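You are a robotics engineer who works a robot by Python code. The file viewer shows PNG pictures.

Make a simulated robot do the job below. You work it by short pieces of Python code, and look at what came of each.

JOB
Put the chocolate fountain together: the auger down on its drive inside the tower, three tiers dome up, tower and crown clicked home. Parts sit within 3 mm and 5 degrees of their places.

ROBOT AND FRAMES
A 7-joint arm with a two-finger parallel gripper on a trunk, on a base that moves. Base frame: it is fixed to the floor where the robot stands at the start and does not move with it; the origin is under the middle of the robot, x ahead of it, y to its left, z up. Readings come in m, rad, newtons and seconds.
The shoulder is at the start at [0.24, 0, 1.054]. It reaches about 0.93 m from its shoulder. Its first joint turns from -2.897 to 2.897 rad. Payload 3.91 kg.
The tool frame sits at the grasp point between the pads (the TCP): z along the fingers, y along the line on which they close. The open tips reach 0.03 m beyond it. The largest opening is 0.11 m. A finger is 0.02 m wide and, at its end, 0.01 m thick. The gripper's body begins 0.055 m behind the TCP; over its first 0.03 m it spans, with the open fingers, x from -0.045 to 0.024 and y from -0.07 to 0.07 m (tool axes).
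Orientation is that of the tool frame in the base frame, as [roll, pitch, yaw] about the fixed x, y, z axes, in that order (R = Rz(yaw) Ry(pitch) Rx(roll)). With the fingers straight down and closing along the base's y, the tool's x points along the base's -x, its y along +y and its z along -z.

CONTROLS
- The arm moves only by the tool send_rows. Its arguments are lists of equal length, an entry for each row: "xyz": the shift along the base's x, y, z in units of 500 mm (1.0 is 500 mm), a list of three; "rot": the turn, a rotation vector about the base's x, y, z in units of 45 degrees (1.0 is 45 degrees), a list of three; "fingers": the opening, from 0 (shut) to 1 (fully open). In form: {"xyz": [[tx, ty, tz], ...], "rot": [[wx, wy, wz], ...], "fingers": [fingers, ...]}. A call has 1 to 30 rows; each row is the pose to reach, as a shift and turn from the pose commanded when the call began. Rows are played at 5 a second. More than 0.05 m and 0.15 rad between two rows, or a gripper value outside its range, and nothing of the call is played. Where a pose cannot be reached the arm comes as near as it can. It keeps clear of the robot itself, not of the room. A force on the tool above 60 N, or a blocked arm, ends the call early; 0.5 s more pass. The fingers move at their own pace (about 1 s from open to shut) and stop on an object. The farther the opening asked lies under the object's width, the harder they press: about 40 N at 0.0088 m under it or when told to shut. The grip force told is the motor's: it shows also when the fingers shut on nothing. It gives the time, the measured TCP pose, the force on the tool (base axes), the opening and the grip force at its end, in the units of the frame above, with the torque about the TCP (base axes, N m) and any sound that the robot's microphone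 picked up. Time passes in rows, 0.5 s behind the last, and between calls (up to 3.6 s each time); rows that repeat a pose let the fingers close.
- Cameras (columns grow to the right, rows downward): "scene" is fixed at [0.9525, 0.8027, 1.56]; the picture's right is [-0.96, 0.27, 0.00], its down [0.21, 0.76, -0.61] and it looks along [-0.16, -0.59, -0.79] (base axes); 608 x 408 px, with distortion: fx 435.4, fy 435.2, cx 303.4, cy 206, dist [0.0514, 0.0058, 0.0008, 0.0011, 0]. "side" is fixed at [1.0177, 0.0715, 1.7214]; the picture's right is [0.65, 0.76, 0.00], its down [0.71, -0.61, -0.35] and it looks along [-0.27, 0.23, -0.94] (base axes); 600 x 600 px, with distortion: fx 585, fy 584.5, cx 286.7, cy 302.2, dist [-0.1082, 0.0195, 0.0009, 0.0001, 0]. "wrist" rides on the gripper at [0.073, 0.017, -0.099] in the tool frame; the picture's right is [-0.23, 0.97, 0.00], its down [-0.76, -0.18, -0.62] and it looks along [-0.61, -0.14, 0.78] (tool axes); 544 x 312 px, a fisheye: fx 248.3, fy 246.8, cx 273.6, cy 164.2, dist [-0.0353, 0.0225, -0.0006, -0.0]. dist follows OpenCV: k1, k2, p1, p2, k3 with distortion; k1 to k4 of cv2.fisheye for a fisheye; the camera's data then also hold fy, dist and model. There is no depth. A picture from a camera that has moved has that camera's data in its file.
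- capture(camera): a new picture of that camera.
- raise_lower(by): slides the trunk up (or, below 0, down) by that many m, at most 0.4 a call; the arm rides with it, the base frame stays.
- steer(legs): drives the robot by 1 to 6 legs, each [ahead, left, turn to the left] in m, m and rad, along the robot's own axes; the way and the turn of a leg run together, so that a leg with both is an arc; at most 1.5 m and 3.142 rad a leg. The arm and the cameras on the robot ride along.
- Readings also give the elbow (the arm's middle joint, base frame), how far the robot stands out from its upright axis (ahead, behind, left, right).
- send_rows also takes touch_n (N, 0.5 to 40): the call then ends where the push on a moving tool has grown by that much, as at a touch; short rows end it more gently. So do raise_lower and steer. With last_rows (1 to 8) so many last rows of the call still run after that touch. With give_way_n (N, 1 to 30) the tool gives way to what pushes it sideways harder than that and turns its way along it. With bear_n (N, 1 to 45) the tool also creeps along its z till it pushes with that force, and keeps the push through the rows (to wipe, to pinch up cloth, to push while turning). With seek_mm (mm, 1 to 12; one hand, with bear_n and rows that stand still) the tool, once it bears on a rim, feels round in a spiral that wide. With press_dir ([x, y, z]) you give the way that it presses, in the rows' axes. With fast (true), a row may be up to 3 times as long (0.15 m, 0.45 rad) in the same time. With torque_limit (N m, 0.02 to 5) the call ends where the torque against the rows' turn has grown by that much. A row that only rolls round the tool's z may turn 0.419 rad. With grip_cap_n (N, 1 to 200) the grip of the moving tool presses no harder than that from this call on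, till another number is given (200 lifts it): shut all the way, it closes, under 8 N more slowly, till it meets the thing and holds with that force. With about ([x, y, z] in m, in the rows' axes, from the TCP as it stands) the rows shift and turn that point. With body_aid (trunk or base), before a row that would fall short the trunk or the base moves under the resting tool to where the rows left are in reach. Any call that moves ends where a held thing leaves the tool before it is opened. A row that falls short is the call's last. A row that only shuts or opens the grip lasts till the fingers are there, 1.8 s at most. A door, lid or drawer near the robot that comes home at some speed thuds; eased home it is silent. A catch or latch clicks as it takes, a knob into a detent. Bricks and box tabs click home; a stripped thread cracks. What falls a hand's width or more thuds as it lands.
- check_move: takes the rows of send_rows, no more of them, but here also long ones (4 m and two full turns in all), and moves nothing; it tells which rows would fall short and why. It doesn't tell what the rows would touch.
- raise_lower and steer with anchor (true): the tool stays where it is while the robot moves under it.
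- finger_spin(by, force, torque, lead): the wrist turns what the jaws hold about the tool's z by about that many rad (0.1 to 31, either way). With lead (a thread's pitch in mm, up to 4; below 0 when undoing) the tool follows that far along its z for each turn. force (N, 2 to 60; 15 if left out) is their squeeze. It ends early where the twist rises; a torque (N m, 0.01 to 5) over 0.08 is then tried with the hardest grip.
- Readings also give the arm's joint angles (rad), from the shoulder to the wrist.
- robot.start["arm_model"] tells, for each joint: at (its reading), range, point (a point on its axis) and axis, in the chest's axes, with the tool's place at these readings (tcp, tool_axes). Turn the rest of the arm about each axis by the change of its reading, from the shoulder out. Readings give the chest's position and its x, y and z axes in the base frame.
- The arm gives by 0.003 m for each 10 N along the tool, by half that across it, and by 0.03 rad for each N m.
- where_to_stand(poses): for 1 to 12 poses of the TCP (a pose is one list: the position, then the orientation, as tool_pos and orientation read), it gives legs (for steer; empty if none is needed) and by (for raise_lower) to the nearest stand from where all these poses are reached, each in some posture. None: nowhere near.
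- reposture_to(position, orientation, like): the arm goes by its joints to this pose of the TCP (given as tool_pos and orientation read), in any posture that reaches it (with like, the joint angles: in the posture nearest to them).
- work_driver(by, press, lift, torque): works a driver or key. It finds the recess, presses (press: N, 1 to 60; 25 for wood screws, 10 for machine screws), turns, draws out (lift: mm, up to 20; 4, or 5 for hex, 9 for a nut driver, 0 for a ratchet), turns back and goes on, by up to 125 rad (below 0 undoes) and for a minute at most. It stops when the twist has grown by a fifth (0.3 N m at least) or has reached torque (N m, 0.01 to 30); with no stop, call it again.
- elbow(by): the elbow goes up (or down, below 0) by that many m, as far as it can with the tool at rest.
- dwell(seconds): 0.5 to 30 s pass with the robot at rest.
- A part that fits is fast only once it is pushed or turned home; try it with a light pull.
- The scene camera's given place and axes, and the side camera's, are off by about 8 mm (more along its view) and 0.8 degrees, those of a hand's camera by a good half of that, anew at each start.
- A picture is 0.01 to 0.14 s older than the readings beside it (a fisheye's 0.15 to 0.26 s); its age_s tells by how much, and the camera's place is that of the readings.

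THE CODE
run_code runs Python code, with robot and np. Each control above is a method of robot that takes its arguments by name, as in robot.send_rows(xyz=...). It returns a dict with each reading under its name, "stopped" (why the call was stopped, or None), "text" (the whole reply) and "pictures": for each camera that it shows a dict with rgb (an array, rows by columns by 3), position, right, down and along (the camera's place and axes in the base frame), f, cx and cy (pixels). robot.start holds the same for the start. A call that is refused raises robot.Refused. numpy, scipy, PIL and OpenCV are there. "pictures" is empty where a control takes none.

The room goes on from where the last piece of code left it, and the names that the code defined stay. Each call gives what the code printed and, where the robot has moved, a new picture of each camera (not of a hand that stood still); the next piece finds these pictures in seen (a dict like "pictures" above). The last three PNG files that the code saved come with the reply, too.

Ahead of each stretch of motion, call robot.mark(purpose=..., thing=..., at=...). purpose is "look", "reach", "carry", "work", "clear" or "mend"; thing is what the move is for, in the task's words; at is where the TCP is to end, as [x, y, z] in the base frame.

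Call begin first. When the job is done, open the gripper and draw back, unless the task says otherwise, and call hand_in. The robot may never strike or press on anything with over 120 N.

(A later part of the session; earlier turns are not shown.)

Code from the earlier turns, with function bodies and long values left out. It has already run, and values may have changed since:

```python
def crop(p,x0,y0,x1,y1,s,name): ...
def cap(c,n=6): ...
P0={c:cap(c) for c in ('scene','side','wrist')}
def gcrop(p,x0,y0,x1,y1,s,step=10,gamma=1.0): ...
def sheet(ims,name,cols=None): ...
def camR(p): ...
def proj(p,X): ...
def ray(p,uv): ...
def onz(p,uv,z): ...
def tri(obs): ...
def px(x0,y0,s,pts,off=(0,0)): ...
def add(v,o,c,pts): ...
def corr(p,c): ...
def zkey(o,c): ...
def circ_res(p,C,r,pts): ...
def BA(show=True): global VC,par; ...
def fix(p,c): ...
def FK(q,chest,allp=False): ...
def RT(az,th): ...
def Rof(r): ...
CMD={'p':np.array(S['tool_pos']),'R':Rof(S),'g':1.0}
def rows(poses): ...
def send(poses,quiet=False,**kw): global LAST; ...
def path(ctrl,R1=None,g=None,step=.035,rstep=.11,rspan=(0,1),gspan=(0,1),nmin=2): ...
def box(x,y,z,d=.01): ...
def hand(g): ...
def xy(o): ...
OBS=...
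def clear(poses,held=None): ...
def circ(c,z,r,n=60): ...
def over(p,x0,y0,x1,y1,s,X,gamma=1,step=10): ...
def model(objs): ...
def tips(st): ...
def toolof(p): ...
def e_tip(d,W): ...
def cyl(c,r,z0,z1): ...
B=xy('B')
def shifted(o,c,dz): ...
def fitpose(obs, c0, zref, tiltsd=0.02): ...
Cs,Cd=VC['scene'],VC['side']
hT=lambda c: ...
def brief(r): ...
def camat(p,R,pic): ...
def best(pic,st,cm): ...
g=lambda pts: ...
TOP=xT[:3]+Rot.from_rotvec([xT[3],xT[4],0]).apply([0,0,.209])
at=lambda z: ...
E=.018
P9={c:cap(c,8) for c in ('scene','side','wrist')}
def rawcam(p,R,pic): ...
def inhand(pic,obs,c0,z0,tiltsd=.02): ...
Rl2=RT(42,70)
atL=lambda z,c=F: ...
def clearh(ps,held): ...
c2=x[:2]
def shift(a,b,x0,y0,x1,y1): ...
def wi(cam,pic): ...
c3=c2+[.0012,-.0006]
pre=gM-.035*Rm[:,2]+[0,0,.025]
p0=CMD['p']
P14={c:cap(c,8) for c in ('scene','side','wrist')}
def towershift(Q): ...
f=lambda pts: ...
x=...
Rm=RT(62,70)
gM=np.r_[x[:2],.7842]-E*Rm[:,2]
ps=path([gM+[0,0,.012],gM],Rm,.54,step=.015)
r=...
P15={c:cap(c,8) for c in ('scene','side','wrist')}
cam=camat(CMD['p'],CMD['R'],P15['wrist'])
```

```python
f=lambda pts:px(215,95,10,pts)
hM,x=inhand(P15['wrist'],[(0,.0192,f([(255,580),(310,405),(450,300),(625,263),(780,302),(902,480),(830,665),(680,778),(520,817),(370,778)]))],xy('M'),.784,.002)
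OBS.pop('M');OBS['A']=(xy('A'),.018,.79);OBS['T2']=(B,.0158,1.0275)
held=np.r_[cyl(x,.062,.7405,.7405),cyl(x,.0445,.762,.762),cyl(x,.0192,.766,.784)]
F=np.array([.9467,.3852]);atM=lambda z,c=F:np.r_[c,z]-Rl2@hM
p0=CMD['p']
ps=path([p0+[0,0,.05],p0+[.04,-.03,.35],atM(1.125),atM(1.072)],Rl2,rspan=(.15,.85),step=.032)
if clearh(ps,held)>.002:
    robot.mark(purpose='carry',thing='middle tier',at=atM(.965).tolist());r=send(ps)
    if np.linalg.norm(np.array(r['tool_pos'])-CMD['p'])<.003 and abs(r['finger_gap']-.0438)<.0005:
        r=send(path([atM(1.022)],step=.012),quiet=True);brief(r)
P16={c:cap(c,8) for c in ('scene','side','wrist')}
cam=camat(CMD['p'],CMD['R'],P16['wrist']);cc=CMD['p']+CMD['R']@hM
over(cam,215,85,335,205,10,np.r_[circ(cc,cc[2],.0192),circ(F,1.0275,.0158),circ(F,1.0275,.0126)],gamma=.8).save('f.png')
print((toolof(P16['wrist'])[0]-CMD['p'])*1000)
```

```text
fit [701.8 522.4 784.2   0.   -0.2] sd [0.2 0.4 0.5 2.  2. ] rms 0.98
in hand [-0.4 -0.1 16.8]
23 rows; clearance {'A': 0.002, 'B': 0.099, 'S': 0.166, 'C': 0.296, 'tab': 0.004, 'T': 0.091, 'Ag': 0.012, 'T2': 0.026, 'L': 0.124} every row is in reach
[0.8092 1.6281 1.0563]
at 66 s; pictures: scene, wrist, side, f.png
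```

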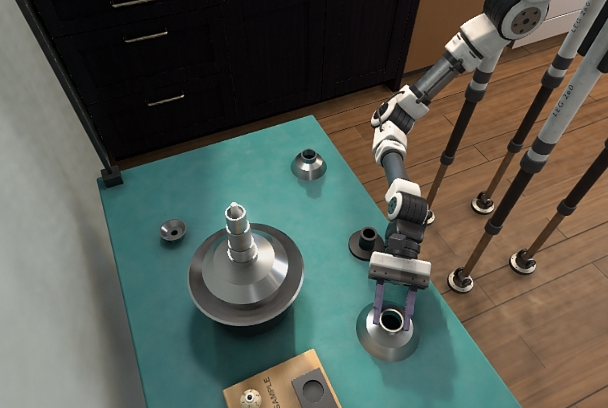

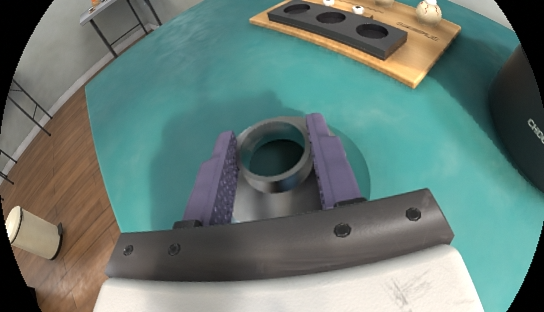

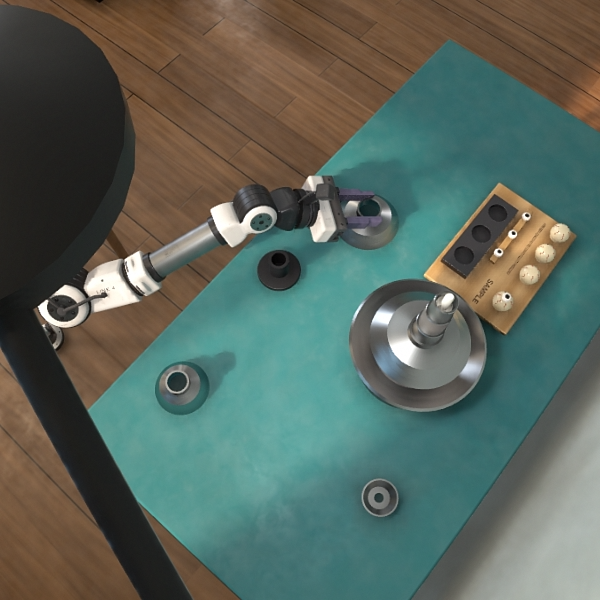

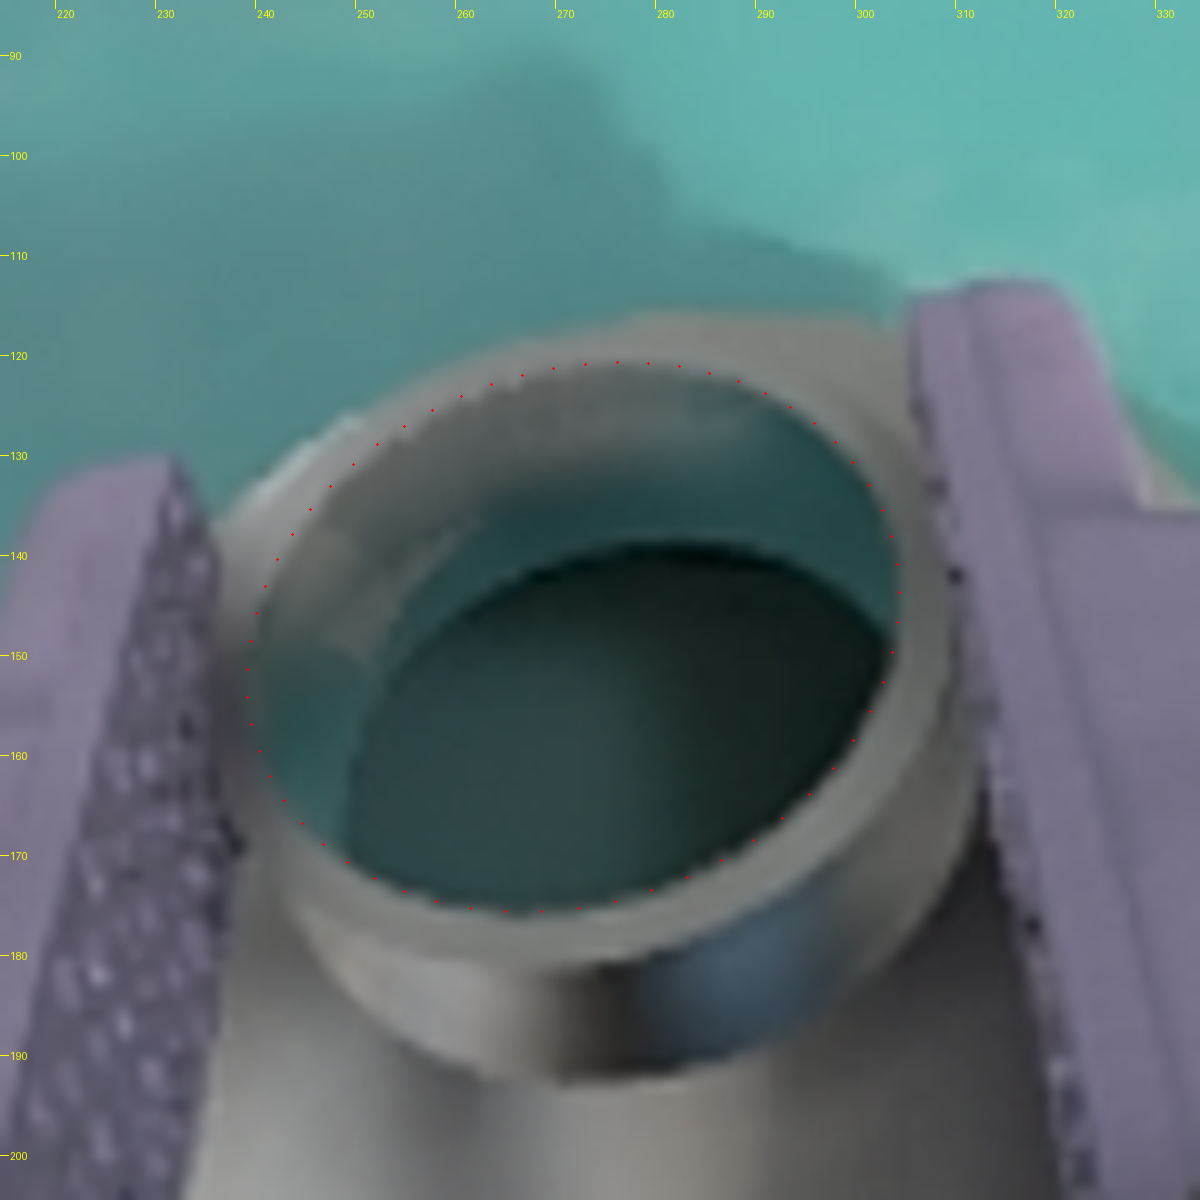

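```python
if clearh(ps[2:],held)>.005:
    robot.mark(purpose='carry',thing='middle tier',at=atM(.965).tolist());r=send(ps)
    if np.linalg.norm(np.array(r['tool_pos'])-CMD['p'])<.003 and abs(r['finger_gap']-.0438)<.0005:
        r=send(path([atM(1.022)],step=.012),quiet=True);brief(r)
P16={c:cap(c,8) for c in ('scene','side','wrist')}
cam=camat(CMD['p'],CMD['R'],P16['wrist']);cc=CMD['p']+CMD['R']@hM
over(cam,215,85,335,205,10,np.r_[circ(cc,cc[2],.0192),circ(F,1.0275,.0158),circ(F,1.0275,.0126)],gamma=.8).save('f.png')
print((toolof(P16['wrist'])[0]-CMD['p'])*1000)
```

```text
21 rows; clearance {'A': 0.028, 'B': 0.099, 'S': 0.175, 'C': 0.296, 'tab': 0.034, 'T': 0.091, 'Ag': 0.012, 'T2': 0.026, 'L': 0.124} every row is in reach
time: 70.8 | tool_pos: [0.9351, 0.3734, 1.0784] | orientation: [-3.139, -1.22, 0.734] | contact_force: [0.9, 0.6, -0.6] | torque: [0.01, -0.01, 0.0] | finger_gap: 0.0438 | grasp_force: 40.2 | joint angles: [0.063, 1.267, -0.84, 1.319, -2.405, 0.951, 0.243] | elbow: [0.5904, 0.0039, 0.9701] | joints allow a turn about the tool's z of: [3.142, -4.363] | chest position: [0.1393, -0.0001, 1.0551]
  err mm [-0.  -1.2  0.3] rot mrad [-0.5  1.9  3.4]
t 72.3 cmd [ 935.1  374.6 1028.1] pos [ 934.8  375.4 1029.2] F [-0.3, -0.1, -1.1] T [-0.05, 0.02, 0.0] gap 0.0438 None []
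[0.3287 0.7472 1.722 ]
at 72 s; pictures: scene, wrist, side, f.png
```

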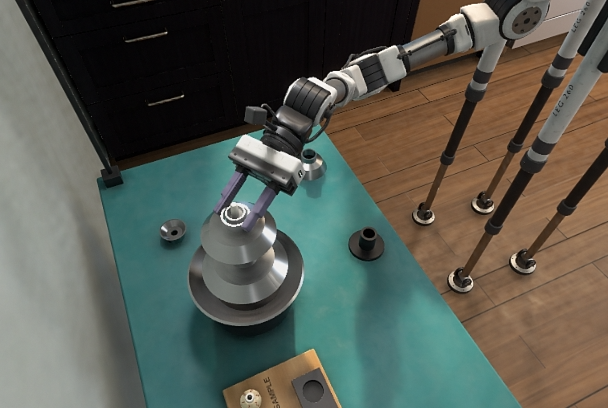

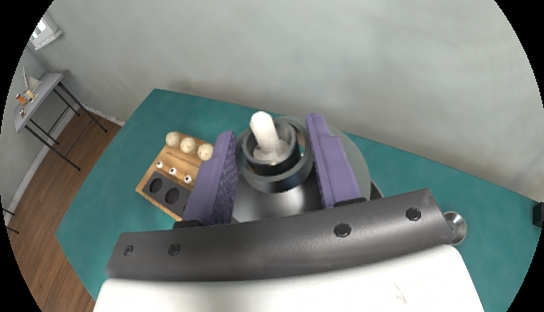

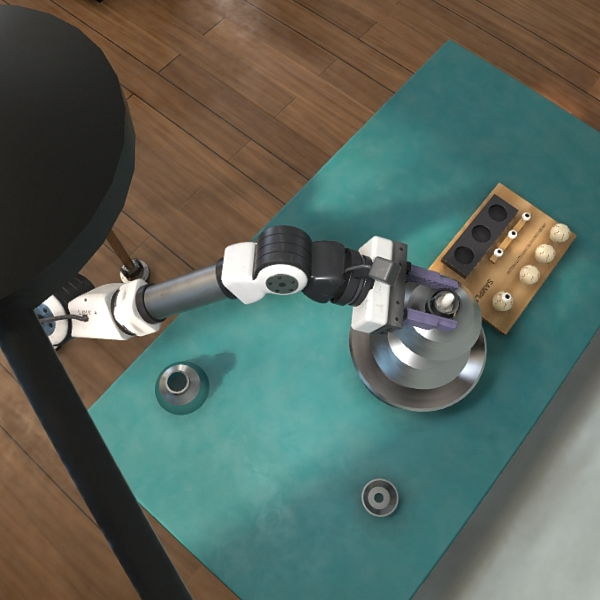

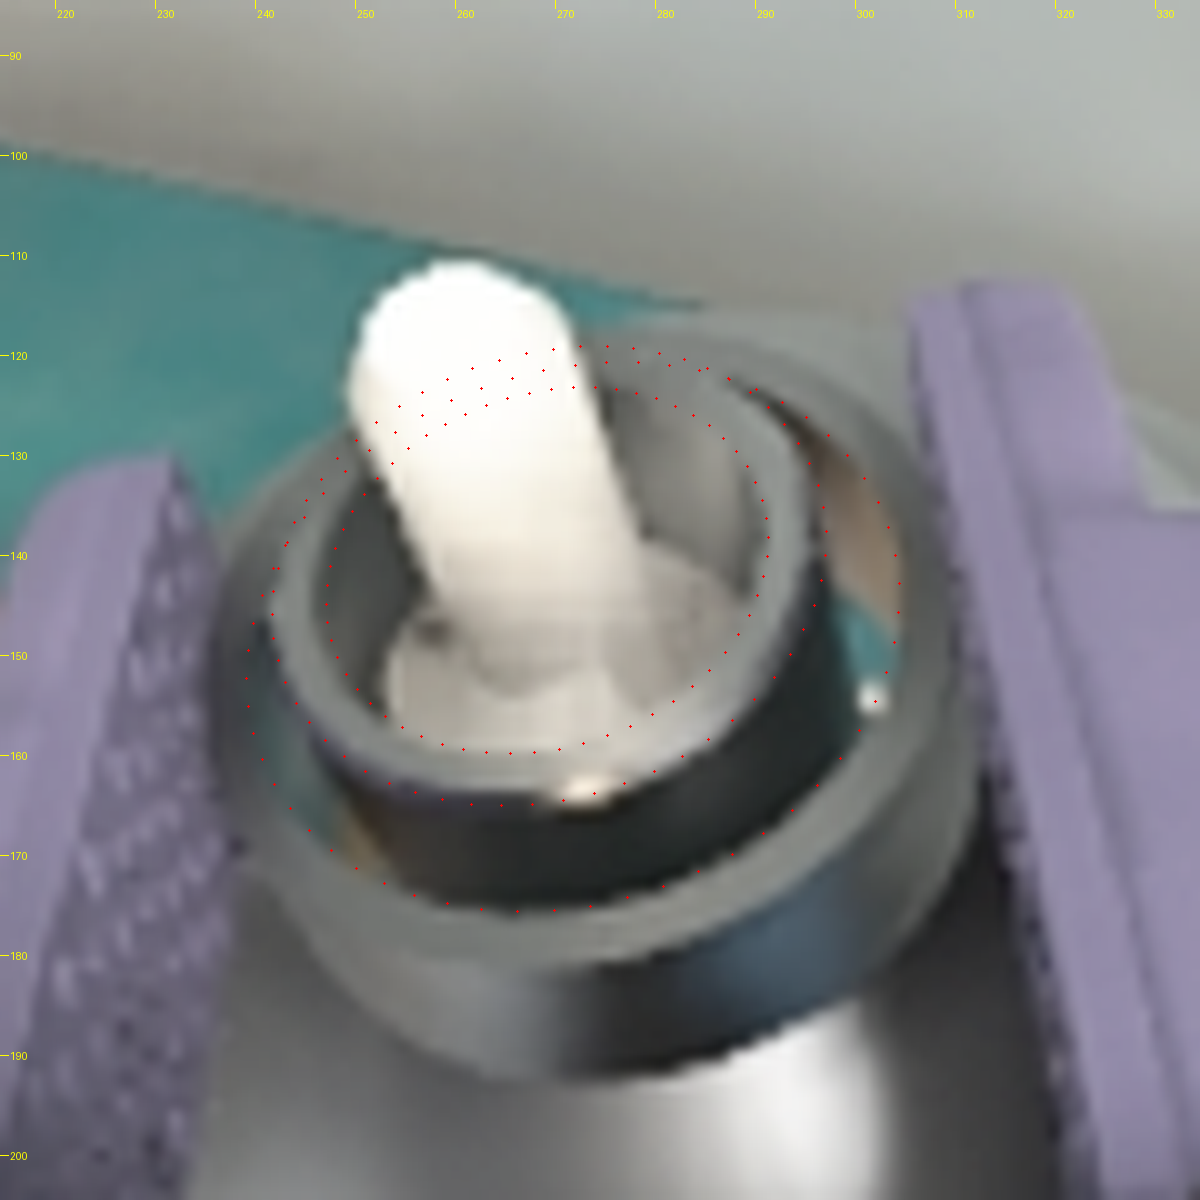

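```python
c4=F+[0,.0003]
r=send([(atM(z,c4),Rl2,0) for z in np.linspace(1.018,.962,15)],quiet=True,touch_n=3.5);brief(r)
```

```text
t 76.0 cmd [935.5 375.6 972.7] pos [935.5 375.6 972.7] F [-0.2, 0.4, -0.4] T [-0.03, -0.01, -0.01] gap 0.0438 stopped in row 15: the force on the tool changed by as much as was asked; the commanded pose now lies on the row's line, as far along as the tool got []
at 76 s; pictures: scene, wrist, side
```

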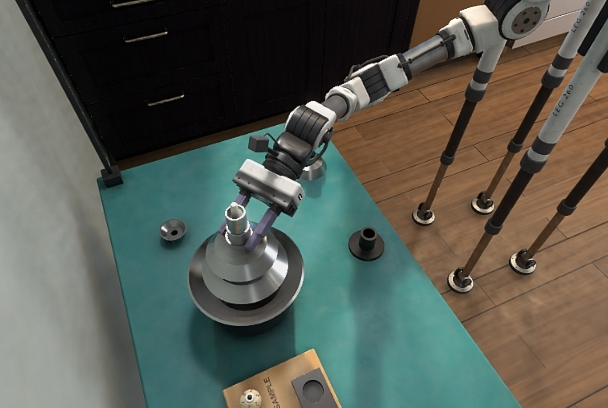

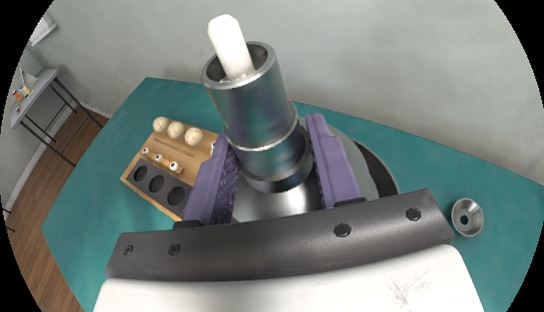

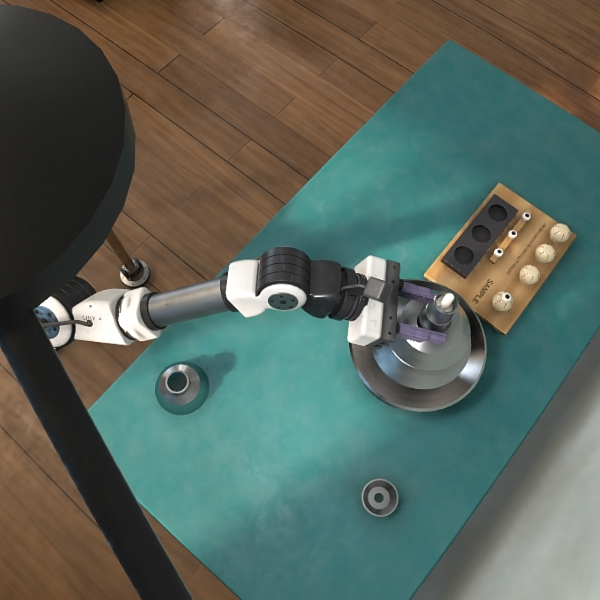

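```python
CMD['p']=np.r_[atM(0,c4)[:2],.9727]
robot.mark(purpose='clear',thing='middle tier',at=(CMD['p']-.07*CMD['R'][:,2]).tolist())
r=send([(CMD['p'],Rl2,.6)],quiet=True);brief(r)
OBS['M']=(B,.062,.935);OBS['T']=(B,.0226,.967)
Rs=RT(50,70);gS=np.r_[xy('S'),.7845]-E*Rs[:,2];pre=gS-.035*Rs[:,2]+[0,0,.025]
p0=CMD['p']
ps=path([p0-.11*Rl2[:,2],pre+[.02,.03,.12],pre],Rs,.6,rspan=(.15,.9))
if clear(ps)>.005 and r['finger_gap']>.06:
    robot.mark(purpose='reach',thing='small tier',at=gS.tolist());send(ps)
P17={c:cap(c,8) for c in ('scene','side','wrist')}
cam=camat(CMD['p'],CMD['R'],P17['wrist'])
over(cam,215,100,345,215,9,model('S')).save('f.png')
towershift(P17)
```

```text
t 76.8 cmd [935.1 374.9 972.7] pos [935.5 375.6 972.6] F [-0.14, -0.04, -0.08] T [0.02, 0.0, -0.03] gap 0.0657 None []
18 rows; clearance {'A': 0.19, 'B': 0.1, 'S': 0.021, 'C': 0.232, 'tab': 0.064, 'T': 0.01, 'Ag': 0.026, 'T2': 0.016, 'L': 0.067, 'M': 0.02} every row is in reach
time: 80.7 | tool_pos: [0.7027, 0.0247, 0.8284] | orientation: [-3.13, -1.225, 0.864] | contact_force: [0.8, 0.7, 0.3] | torque: [-0.03, -0.01, 0.02] | finger_gap: 0.0657 | grasp_force: 0.1 | joint angles: [1.445, 0.148, -1.161, 2.189, -1.991, 1.417, -0.757] | elbow: [0.2796, -0.0624, 0.702] | joints allow a turn about the tool's z of: [3.665, -2.269] | chest position: [0.1396, 0.0004, 1.0564]
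  err mm [ 1.3 -0.6  0.8] rot mrad [5.  0.9 2.2]
[ 0.0074 -0.0525] 0.99 [-0.0135 -0.0034] 0.98 [-0.0174 -0.0423  0.0693]
at 81 s; pictures: scene, wrist, side, f.png
```

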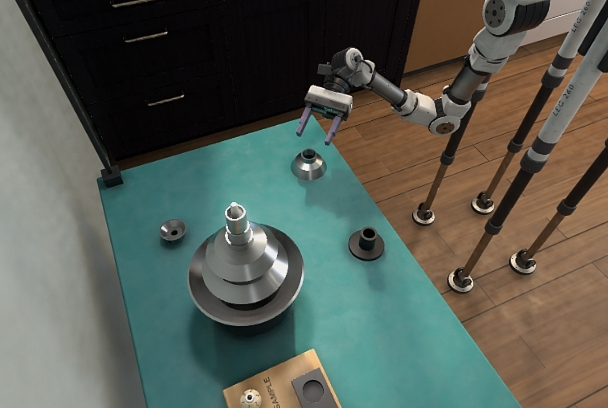

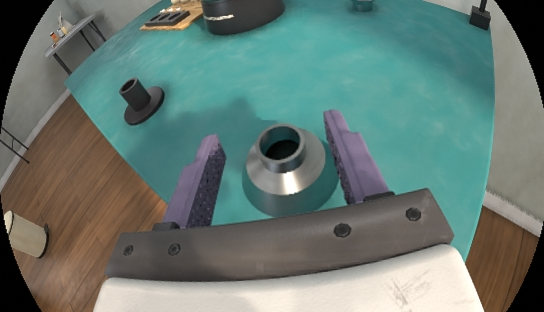

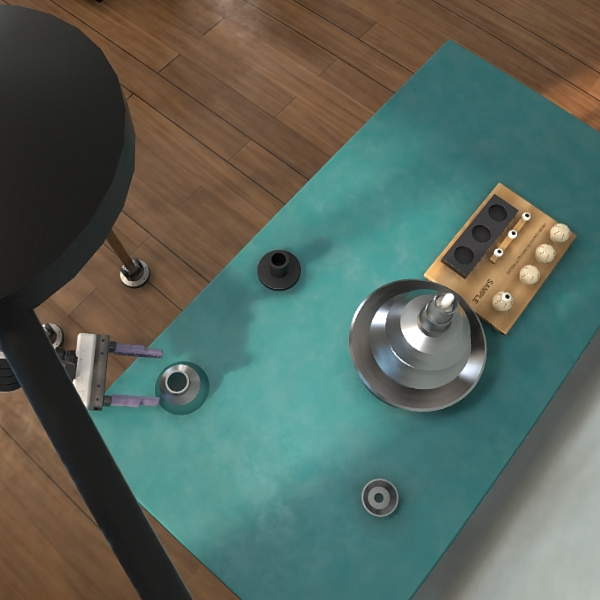

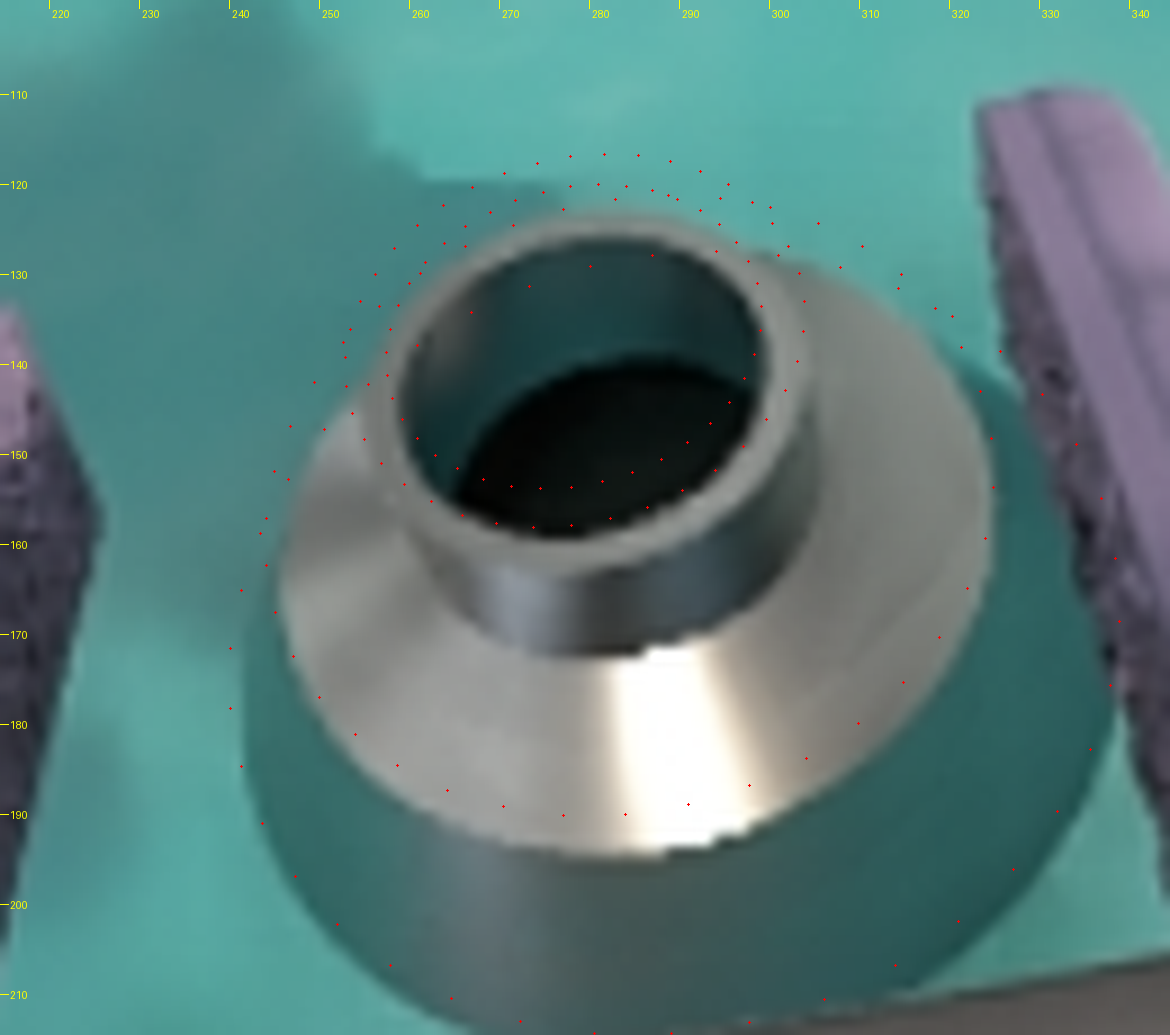

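```python
print('S moved?',shift(P0['side'],P16['side'],160,365,198,400),'holder',shift(P0['side'],P17['side'],255,270,303,293),'bowl',shift(P0['side'],P17['side'],370,392,470,416))
f=lambda pts:px(215,100,9,pts)
x=fitpose([(cam,0,.0163,f([(396,405),(440,305),(600,236),(720,268),(770,365),(700,485),(560,540),(450,500)])),(cam,-.022,.0347,f([(277,590),(340,750),(480,840),(620,858),(830,790),(960,630),(996,500),(930,330)]))],xy('S'),.784,.002)
gS=np.r_[x[:2],.7842]-E*Rs[:,2]
ps=path([gS+[0,0,.012],gS],Rs,.48,step=.015)
if np.linalg.norm(x[:2]-xy('S'))<.006:
  r=send(ps,quiet=True);brief(r)
  if abs(r['contact_force'][2])<2:
    r=send([(gS,Rs,0)]);
P18={c:cap(c,8) for c in ('scene','side','wrist')}
cam=camat(CMD['p'],CMD['R'],P18['wrist'])
over(cam,215,95,335,205,10,np.r_[circ(x,.784,.0163),circ(x,.784,.0197)]).save('f.png')
```

```text
S moved? (array([ 0.0979, -0.0324]), 0.99) holder (array([0.6669, 0.276 ]), 0.92) bowl (array([0.0085, 0.1211]), 0.92)
fit [731.6  61.6 783.1  -0.4  -0.1] sd [0.2 0.3 0.6 2.  2. ] rms 1.18
t 82.1 cmd [720.8  48.7 790.4] pos [721.7  49.7 791.3] F [-0.5, 0.0, 0.4] T [0.02, 0.02, 0.01] gap 0.0541 None []
time: 83.1 | tool_pos: [0.7217, 0.0495, 0.7913] | orientation: [-3.132, -1.223, 0.864] | contact_force: [-0.1, -0.8, 0.8] | mean force: [0.05, -0.23, -0.13] | torque: [-0.04, -0.05, -0.01] | finger_gap: 0.0379 | grasp_force: 40.0 | joint angles: [1.408, 0.096, -1.187, 2.1, -2.054, 1.349, -0.841] | elbow: [0.2793, -0.0427, 0.6974] | joints allow a turn about the tool's z of: [3.84, -2.269] | chest position: [0.1396, 0.0004, 1.0564]
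  err mm [0.9 0.8 0.9] rot mrad [3.1 1.7 0.4]
at 83 s; pictures: scene, wrist, side, f.png
```

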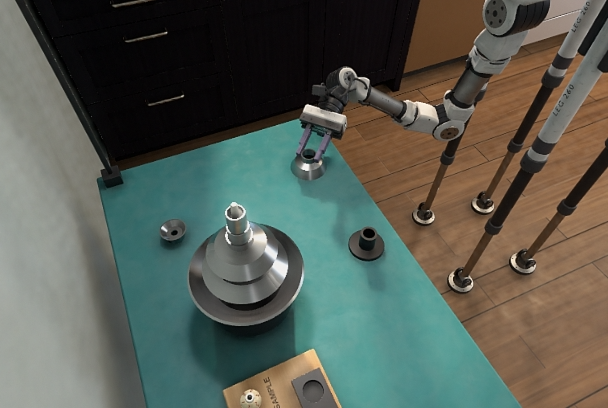

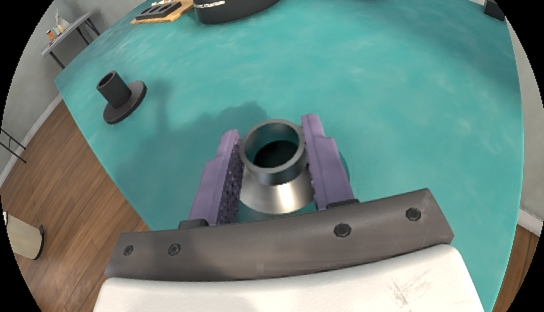

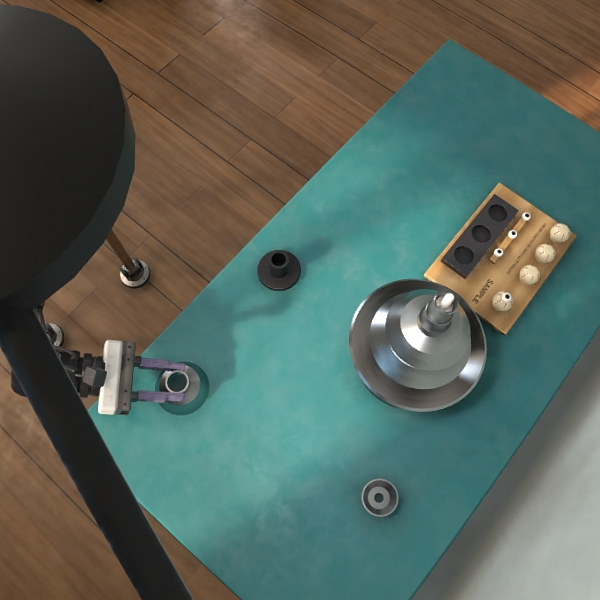

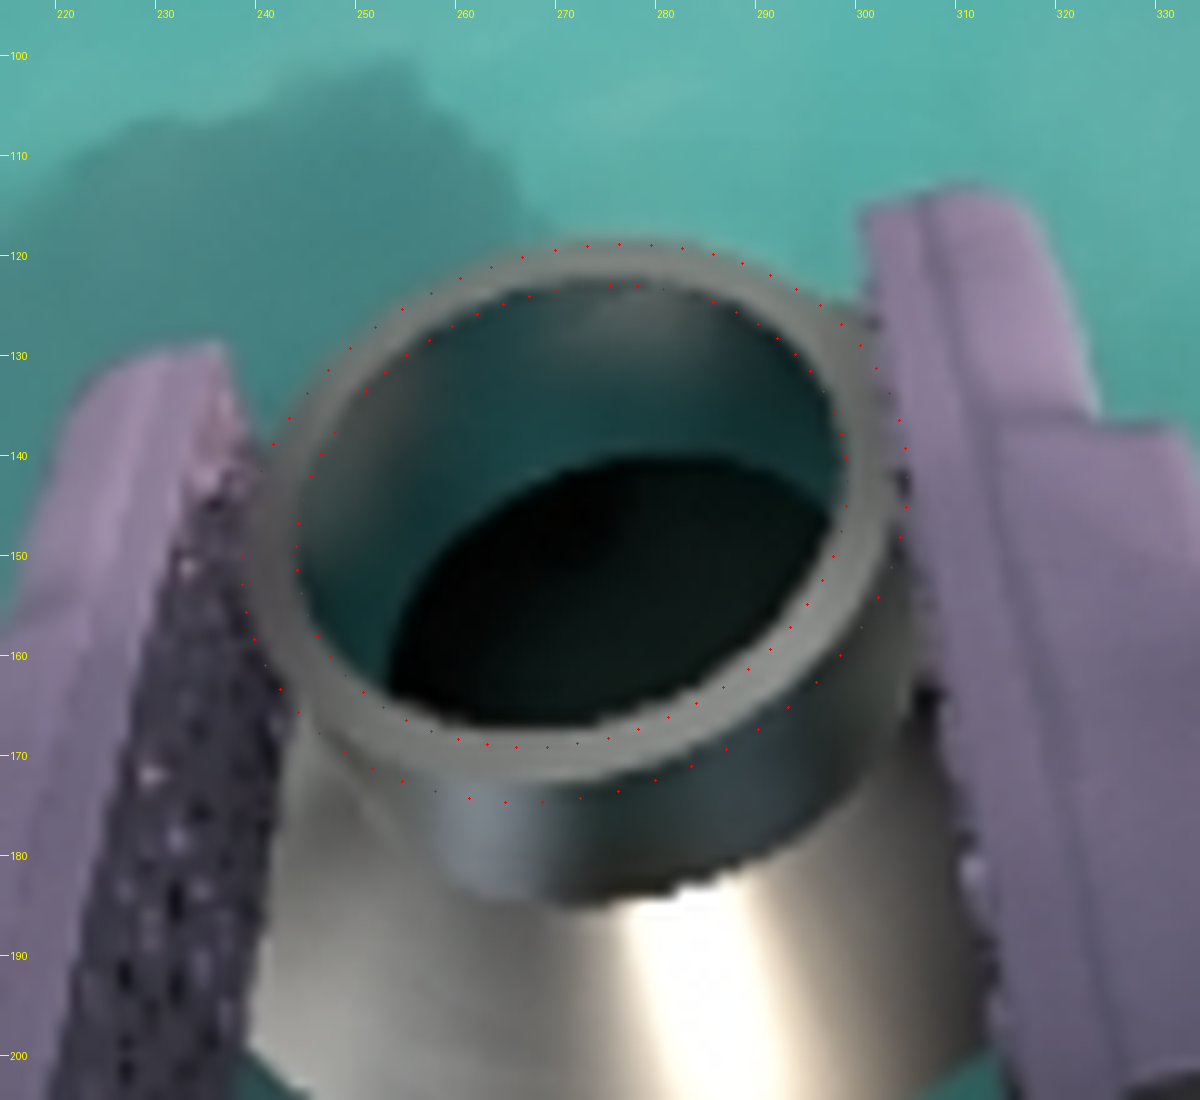

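```python
f=lambda pts:px(215,95,10,pts)
ob=[(0,.016,f([(296,545),(345,408),(460,312),(610,277),(750,317),(843,470),(780,620),(660,703),(520,731),(400,700)])),(-.0185,.016,f([(388,660),(440,550),(540,480),(670,454),(790,487)])),(0,.0193,f([(430,288),(620,236),(770,275),(780,690),(540,783)]))]
inhand(P18['wrist'],ob,xy('S'),.784,.1)
hS,x=inhand(P18['wrist'],ob,xy('S'),.784,.002)
OBS.pop('S')
held=np.r_[cyl(x,.047,.7405,.7405),cyl(x,.035,.762,.762),cyl(x,.016,.766,.784)]
F=np.array([.9467,.3855]);atS=lambda z,c=F:np.r_[c,z]-Rl2@hS
p0=CMD['p']
ps=path([p0+[0,0,.05],p0+[.04,.06,.35],atS(1.125),atS(1.072)],Rl2,rspan=(.15,.85),step=.032)
if clearh(ps[2:],held)>.005:
    robot.mark(purpose='carry',thing='small tier',at=atS(1.012).tolist());r=send(ps)
    if np.linalg.norm(np.array(r['tool_pos'])-CMD['p'])<.004 and abs(r['finger_gap']-.0379)<.0005:
        r=send(path([atS(1.049)],step=.01),quiet=True);brief(r)
P19={c:cap(c,8) for c in ('scene','side','wrist')}
cam=camat(CMD['p'],CMD['R'],P19['wrist']);cc=CMD['p']+CMD['R']@hS
X=np.r_[circ(cc,cc[2],.016),circ(F,1.0275,.0155),circ(F,1.0275,.0126)]
over(cam,215,95,335,205,10,X,gamma=.7).save('f.png')
print((toolof(P19['wrist'])[0]-CMD['p'])*1000)
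X=np.r_[circ(TOP,1.05,.016,30),circ(TOP,1.05,.0193,30),circ(TOP,1.028,.0347,40),circ(TOP,1.0057,.0466,50)]
sheet([over(wi(Cs,P19['scene']),200,185,275,250,11,X),over(wi(Cd,P19['side']),410,265,485,345,11,X)],'e.png')
```

```text
fit [731.9  62.  784.5   5.6   2.7] sd [0.2 0.4 0.6 6.8 7. ] rms 0.43
in hand [ 0.5 -0.  18.3]
fit [731.8  61.9 784.8   0.4   0.2] sd [0.2 0.3 0.4 1.9 1.9] rms 0.47
in hand [ 0.6 -0.  18.1]
24 rows; clearance {'A': 0.204, 'B': 0.177, 'C': 0.295, 'tab': 0.031, 'T': 0.065, 'Ag': 0.009, 'T2': 0.026, 'L': 0.143, 'M': 0.093} every row is in reach
time: 88.7 | tool_pos: [0.9349, 0.3732, 1.0775] | orientation: [-3.137, -1.218, 0.731] | contact_force: [-0.4, -0.2, 0.0] | torque: [0.0, 0.01, -0.02] | finger_gap: 0.0379 | grasp_force: 40.0 | joint angles: [0.105, 1.309, -0.929, 1.328, -2.365, 0.915, 0.302] | elbow: [0.5915, -0.0072, 0.9841] | joints allow a turn about the tool's z of: [3.142, -4.363] | chest position: [0.1396, 0.0004, 1.0564]
  err mm [ 1.  -0.7 -0.1] rot mrad [-1.3  3.8  2.3]
t 89.8 cmd [ 933.9  373.9 1054.6] pos [ 933.2  375.1 1055.5] F [0.1, -0.4, -1.3] T [0.02, -0.02, -0.02] gap 0.0379 None []
[-0.8286  1.0133  0.3477]
at 90 s; pictures: scene, wrist, side, f.png, e.png
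```

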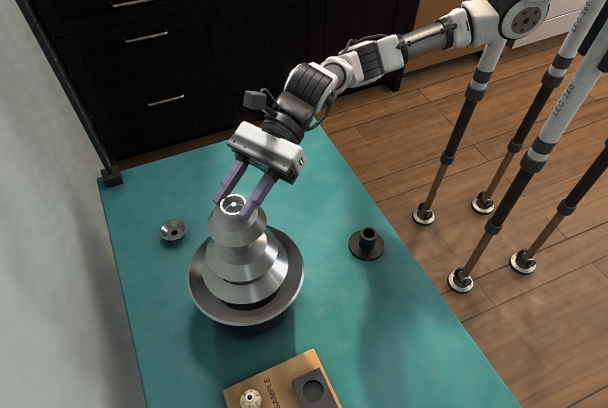

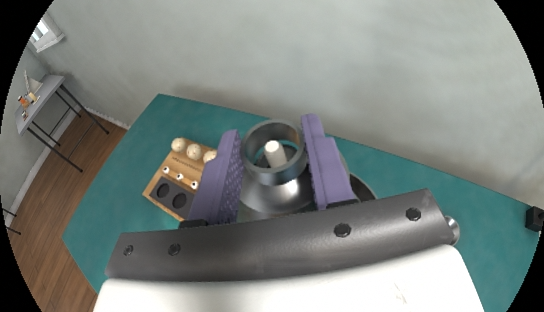

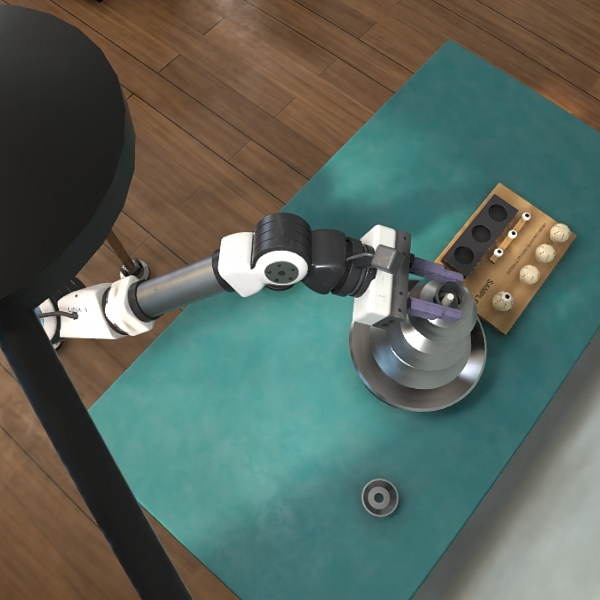

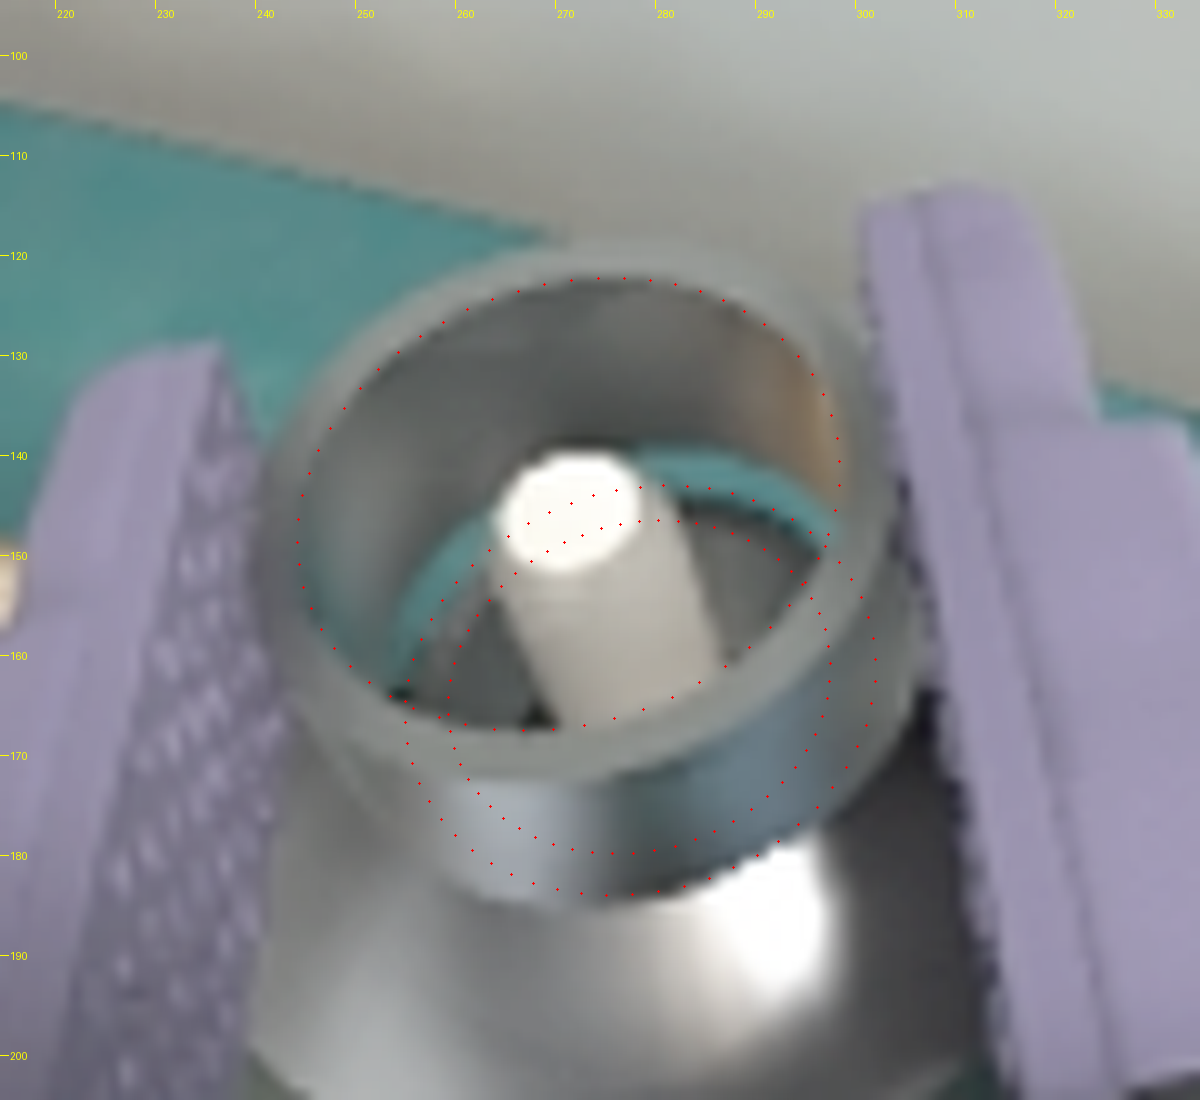

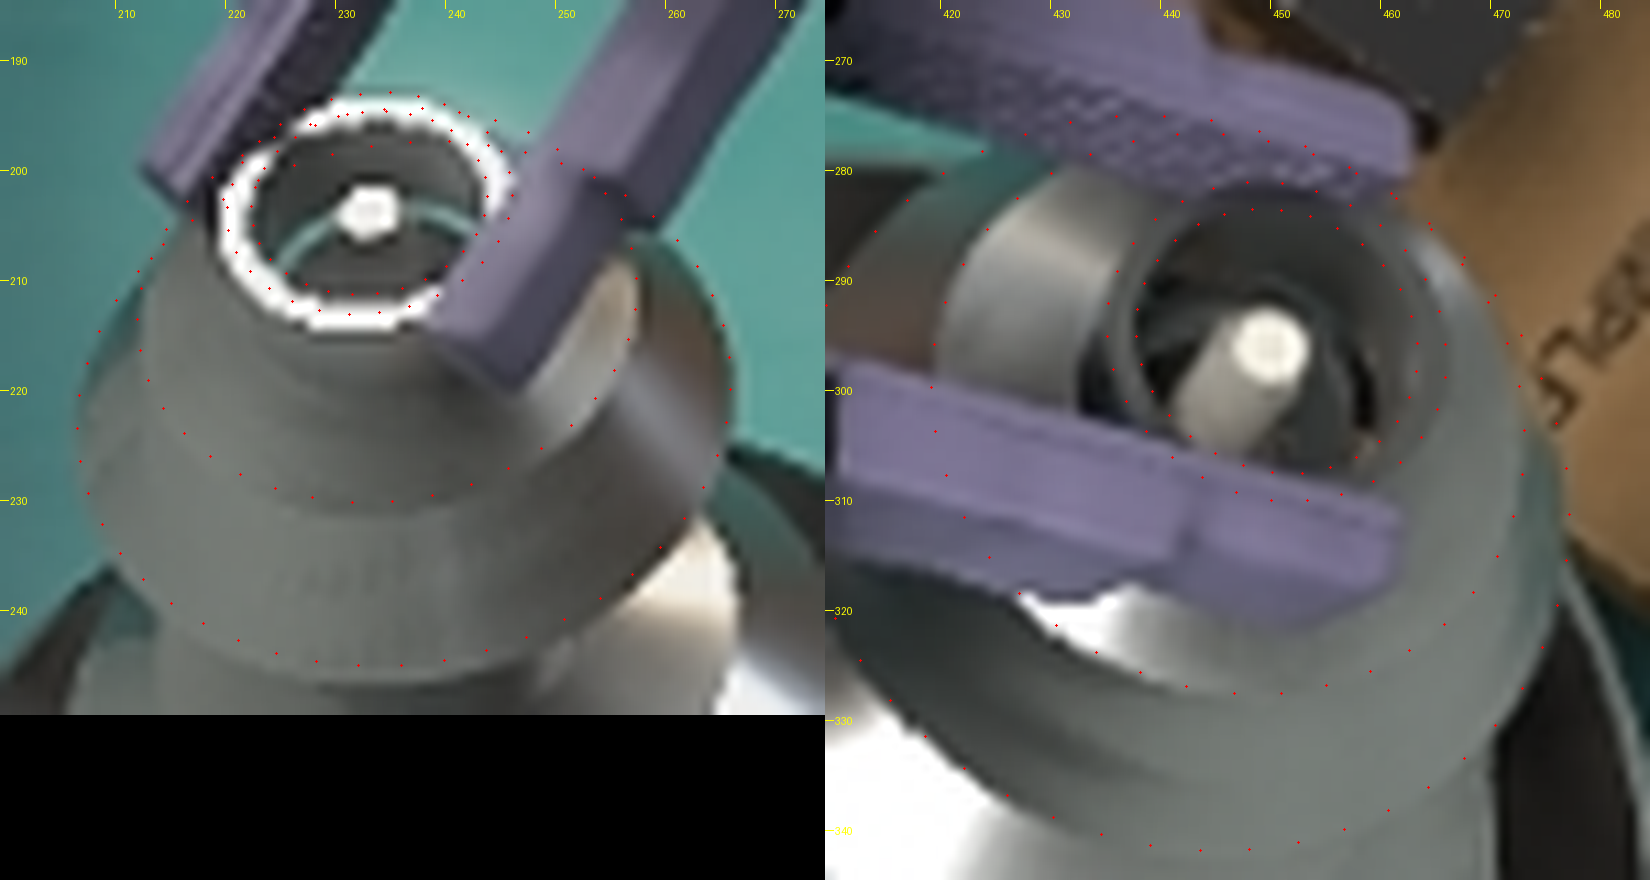

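```python
c5=F+[.0002,-.0005]
r=send([(atS(z,c5),Rl2,0) for z in np.linspace(1.046,1.008,11)],quiet=True,touch_n=3.5);brief(r)
```

```text
t 92.7 cmd [ 933.8  373.7 1020. ] pos [ 933.8  373.7 1020. ] F [-0.3, -0.7, 0.0] T [0.01, -0.01, 0.01] gap 0.0379 stopped in row 11: the force on the tool changed by as much as was asked; the commanded pose now lies on the row's line, as far along as the tool got []
at 93 s; pictures: scene, wrist, side
```

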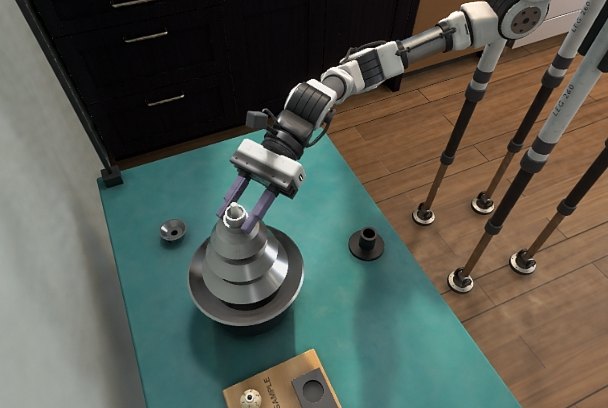

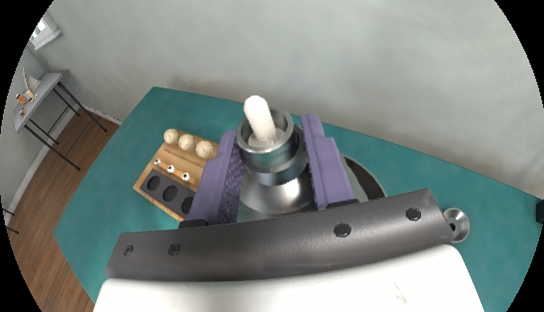

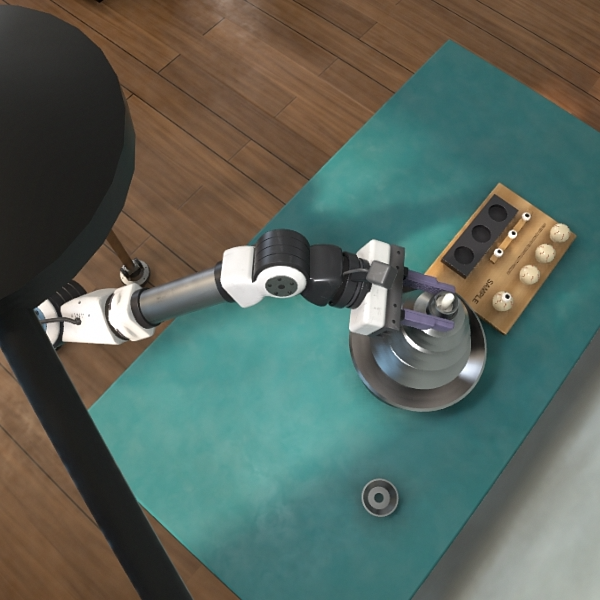

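```python
CMD['p']=np.r_[atS(0,c5)[:2],1.020]
P20={c:cap(c,8) for c in ('scene','side','wrist')}
cam=camat(CMD['p'],CMD['R'],P20['wrist']);cc=CMD['p']+CMD['R']@hS;print(cc,(toolof(P20['wrist'])[0]-CMD['p'])*1000)
X=np.r_[circ(cc,cc[2],.0193),circ(cc,cc[2]+.0155,.0126)]
over(cam,215,90,335,200,10,X,gamma=.8).save('f.png')
for az,th in((20,60),(15,50),(15,40),(15,30),(15,20),(15,0)):
    Rc=RT(az,th);print(az,th,robot.check_move(**rows([(CMD['p']+[-.05,-.1,0],CMD['R'],1),(np.r_[xy('C'),.763]-.02*Rc[:,2],Rc,1)]))['text'])
```

```text
[0.9469 0.385  1.0144] [-0.8321 -0.3149  0.0681]
20 60 every row is in reach
15 50 every row is in reach
15 40 would fall short: row 2 (row 2: the arm is stretched; short by 0.006 m and 0.017 rad; the last pose is in reach with the trunk moved by -0.05 m; with body_aid the robot looks for a place from which the rows are in reach)
15 30 would fall short: row 2 (row 2: the arm is stretched; short by 0.035 m and 0.087 rad; no clear posture reaches the last pose from here; it does with the base 0.1 m ahead and 0.0 to the left; with body_aid the robot looks for a place from which the rows are in reach)
15 20 would fall short: row 2 (row 2: the arm is stretched; short by 0.063 m and 0.192 rad; no clear posture reaches the last pose from here; it does with the base 0.2 m ahead and 0.0 to the left; with body_aid the robot looks for a place from which the rows are in reach)
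15 0 would fall short: row 2 (row 2: the arm is stretched; short by 0.111 m and 0.454 rad; no clear posture reaches the last pose from here; it does with the base 0.3 m ahead and 0.0 to the left; with body_aid the robot looks for a place from which the rows are in reach)
at 93 s; pictures: scene, wrist, side, f.png
```

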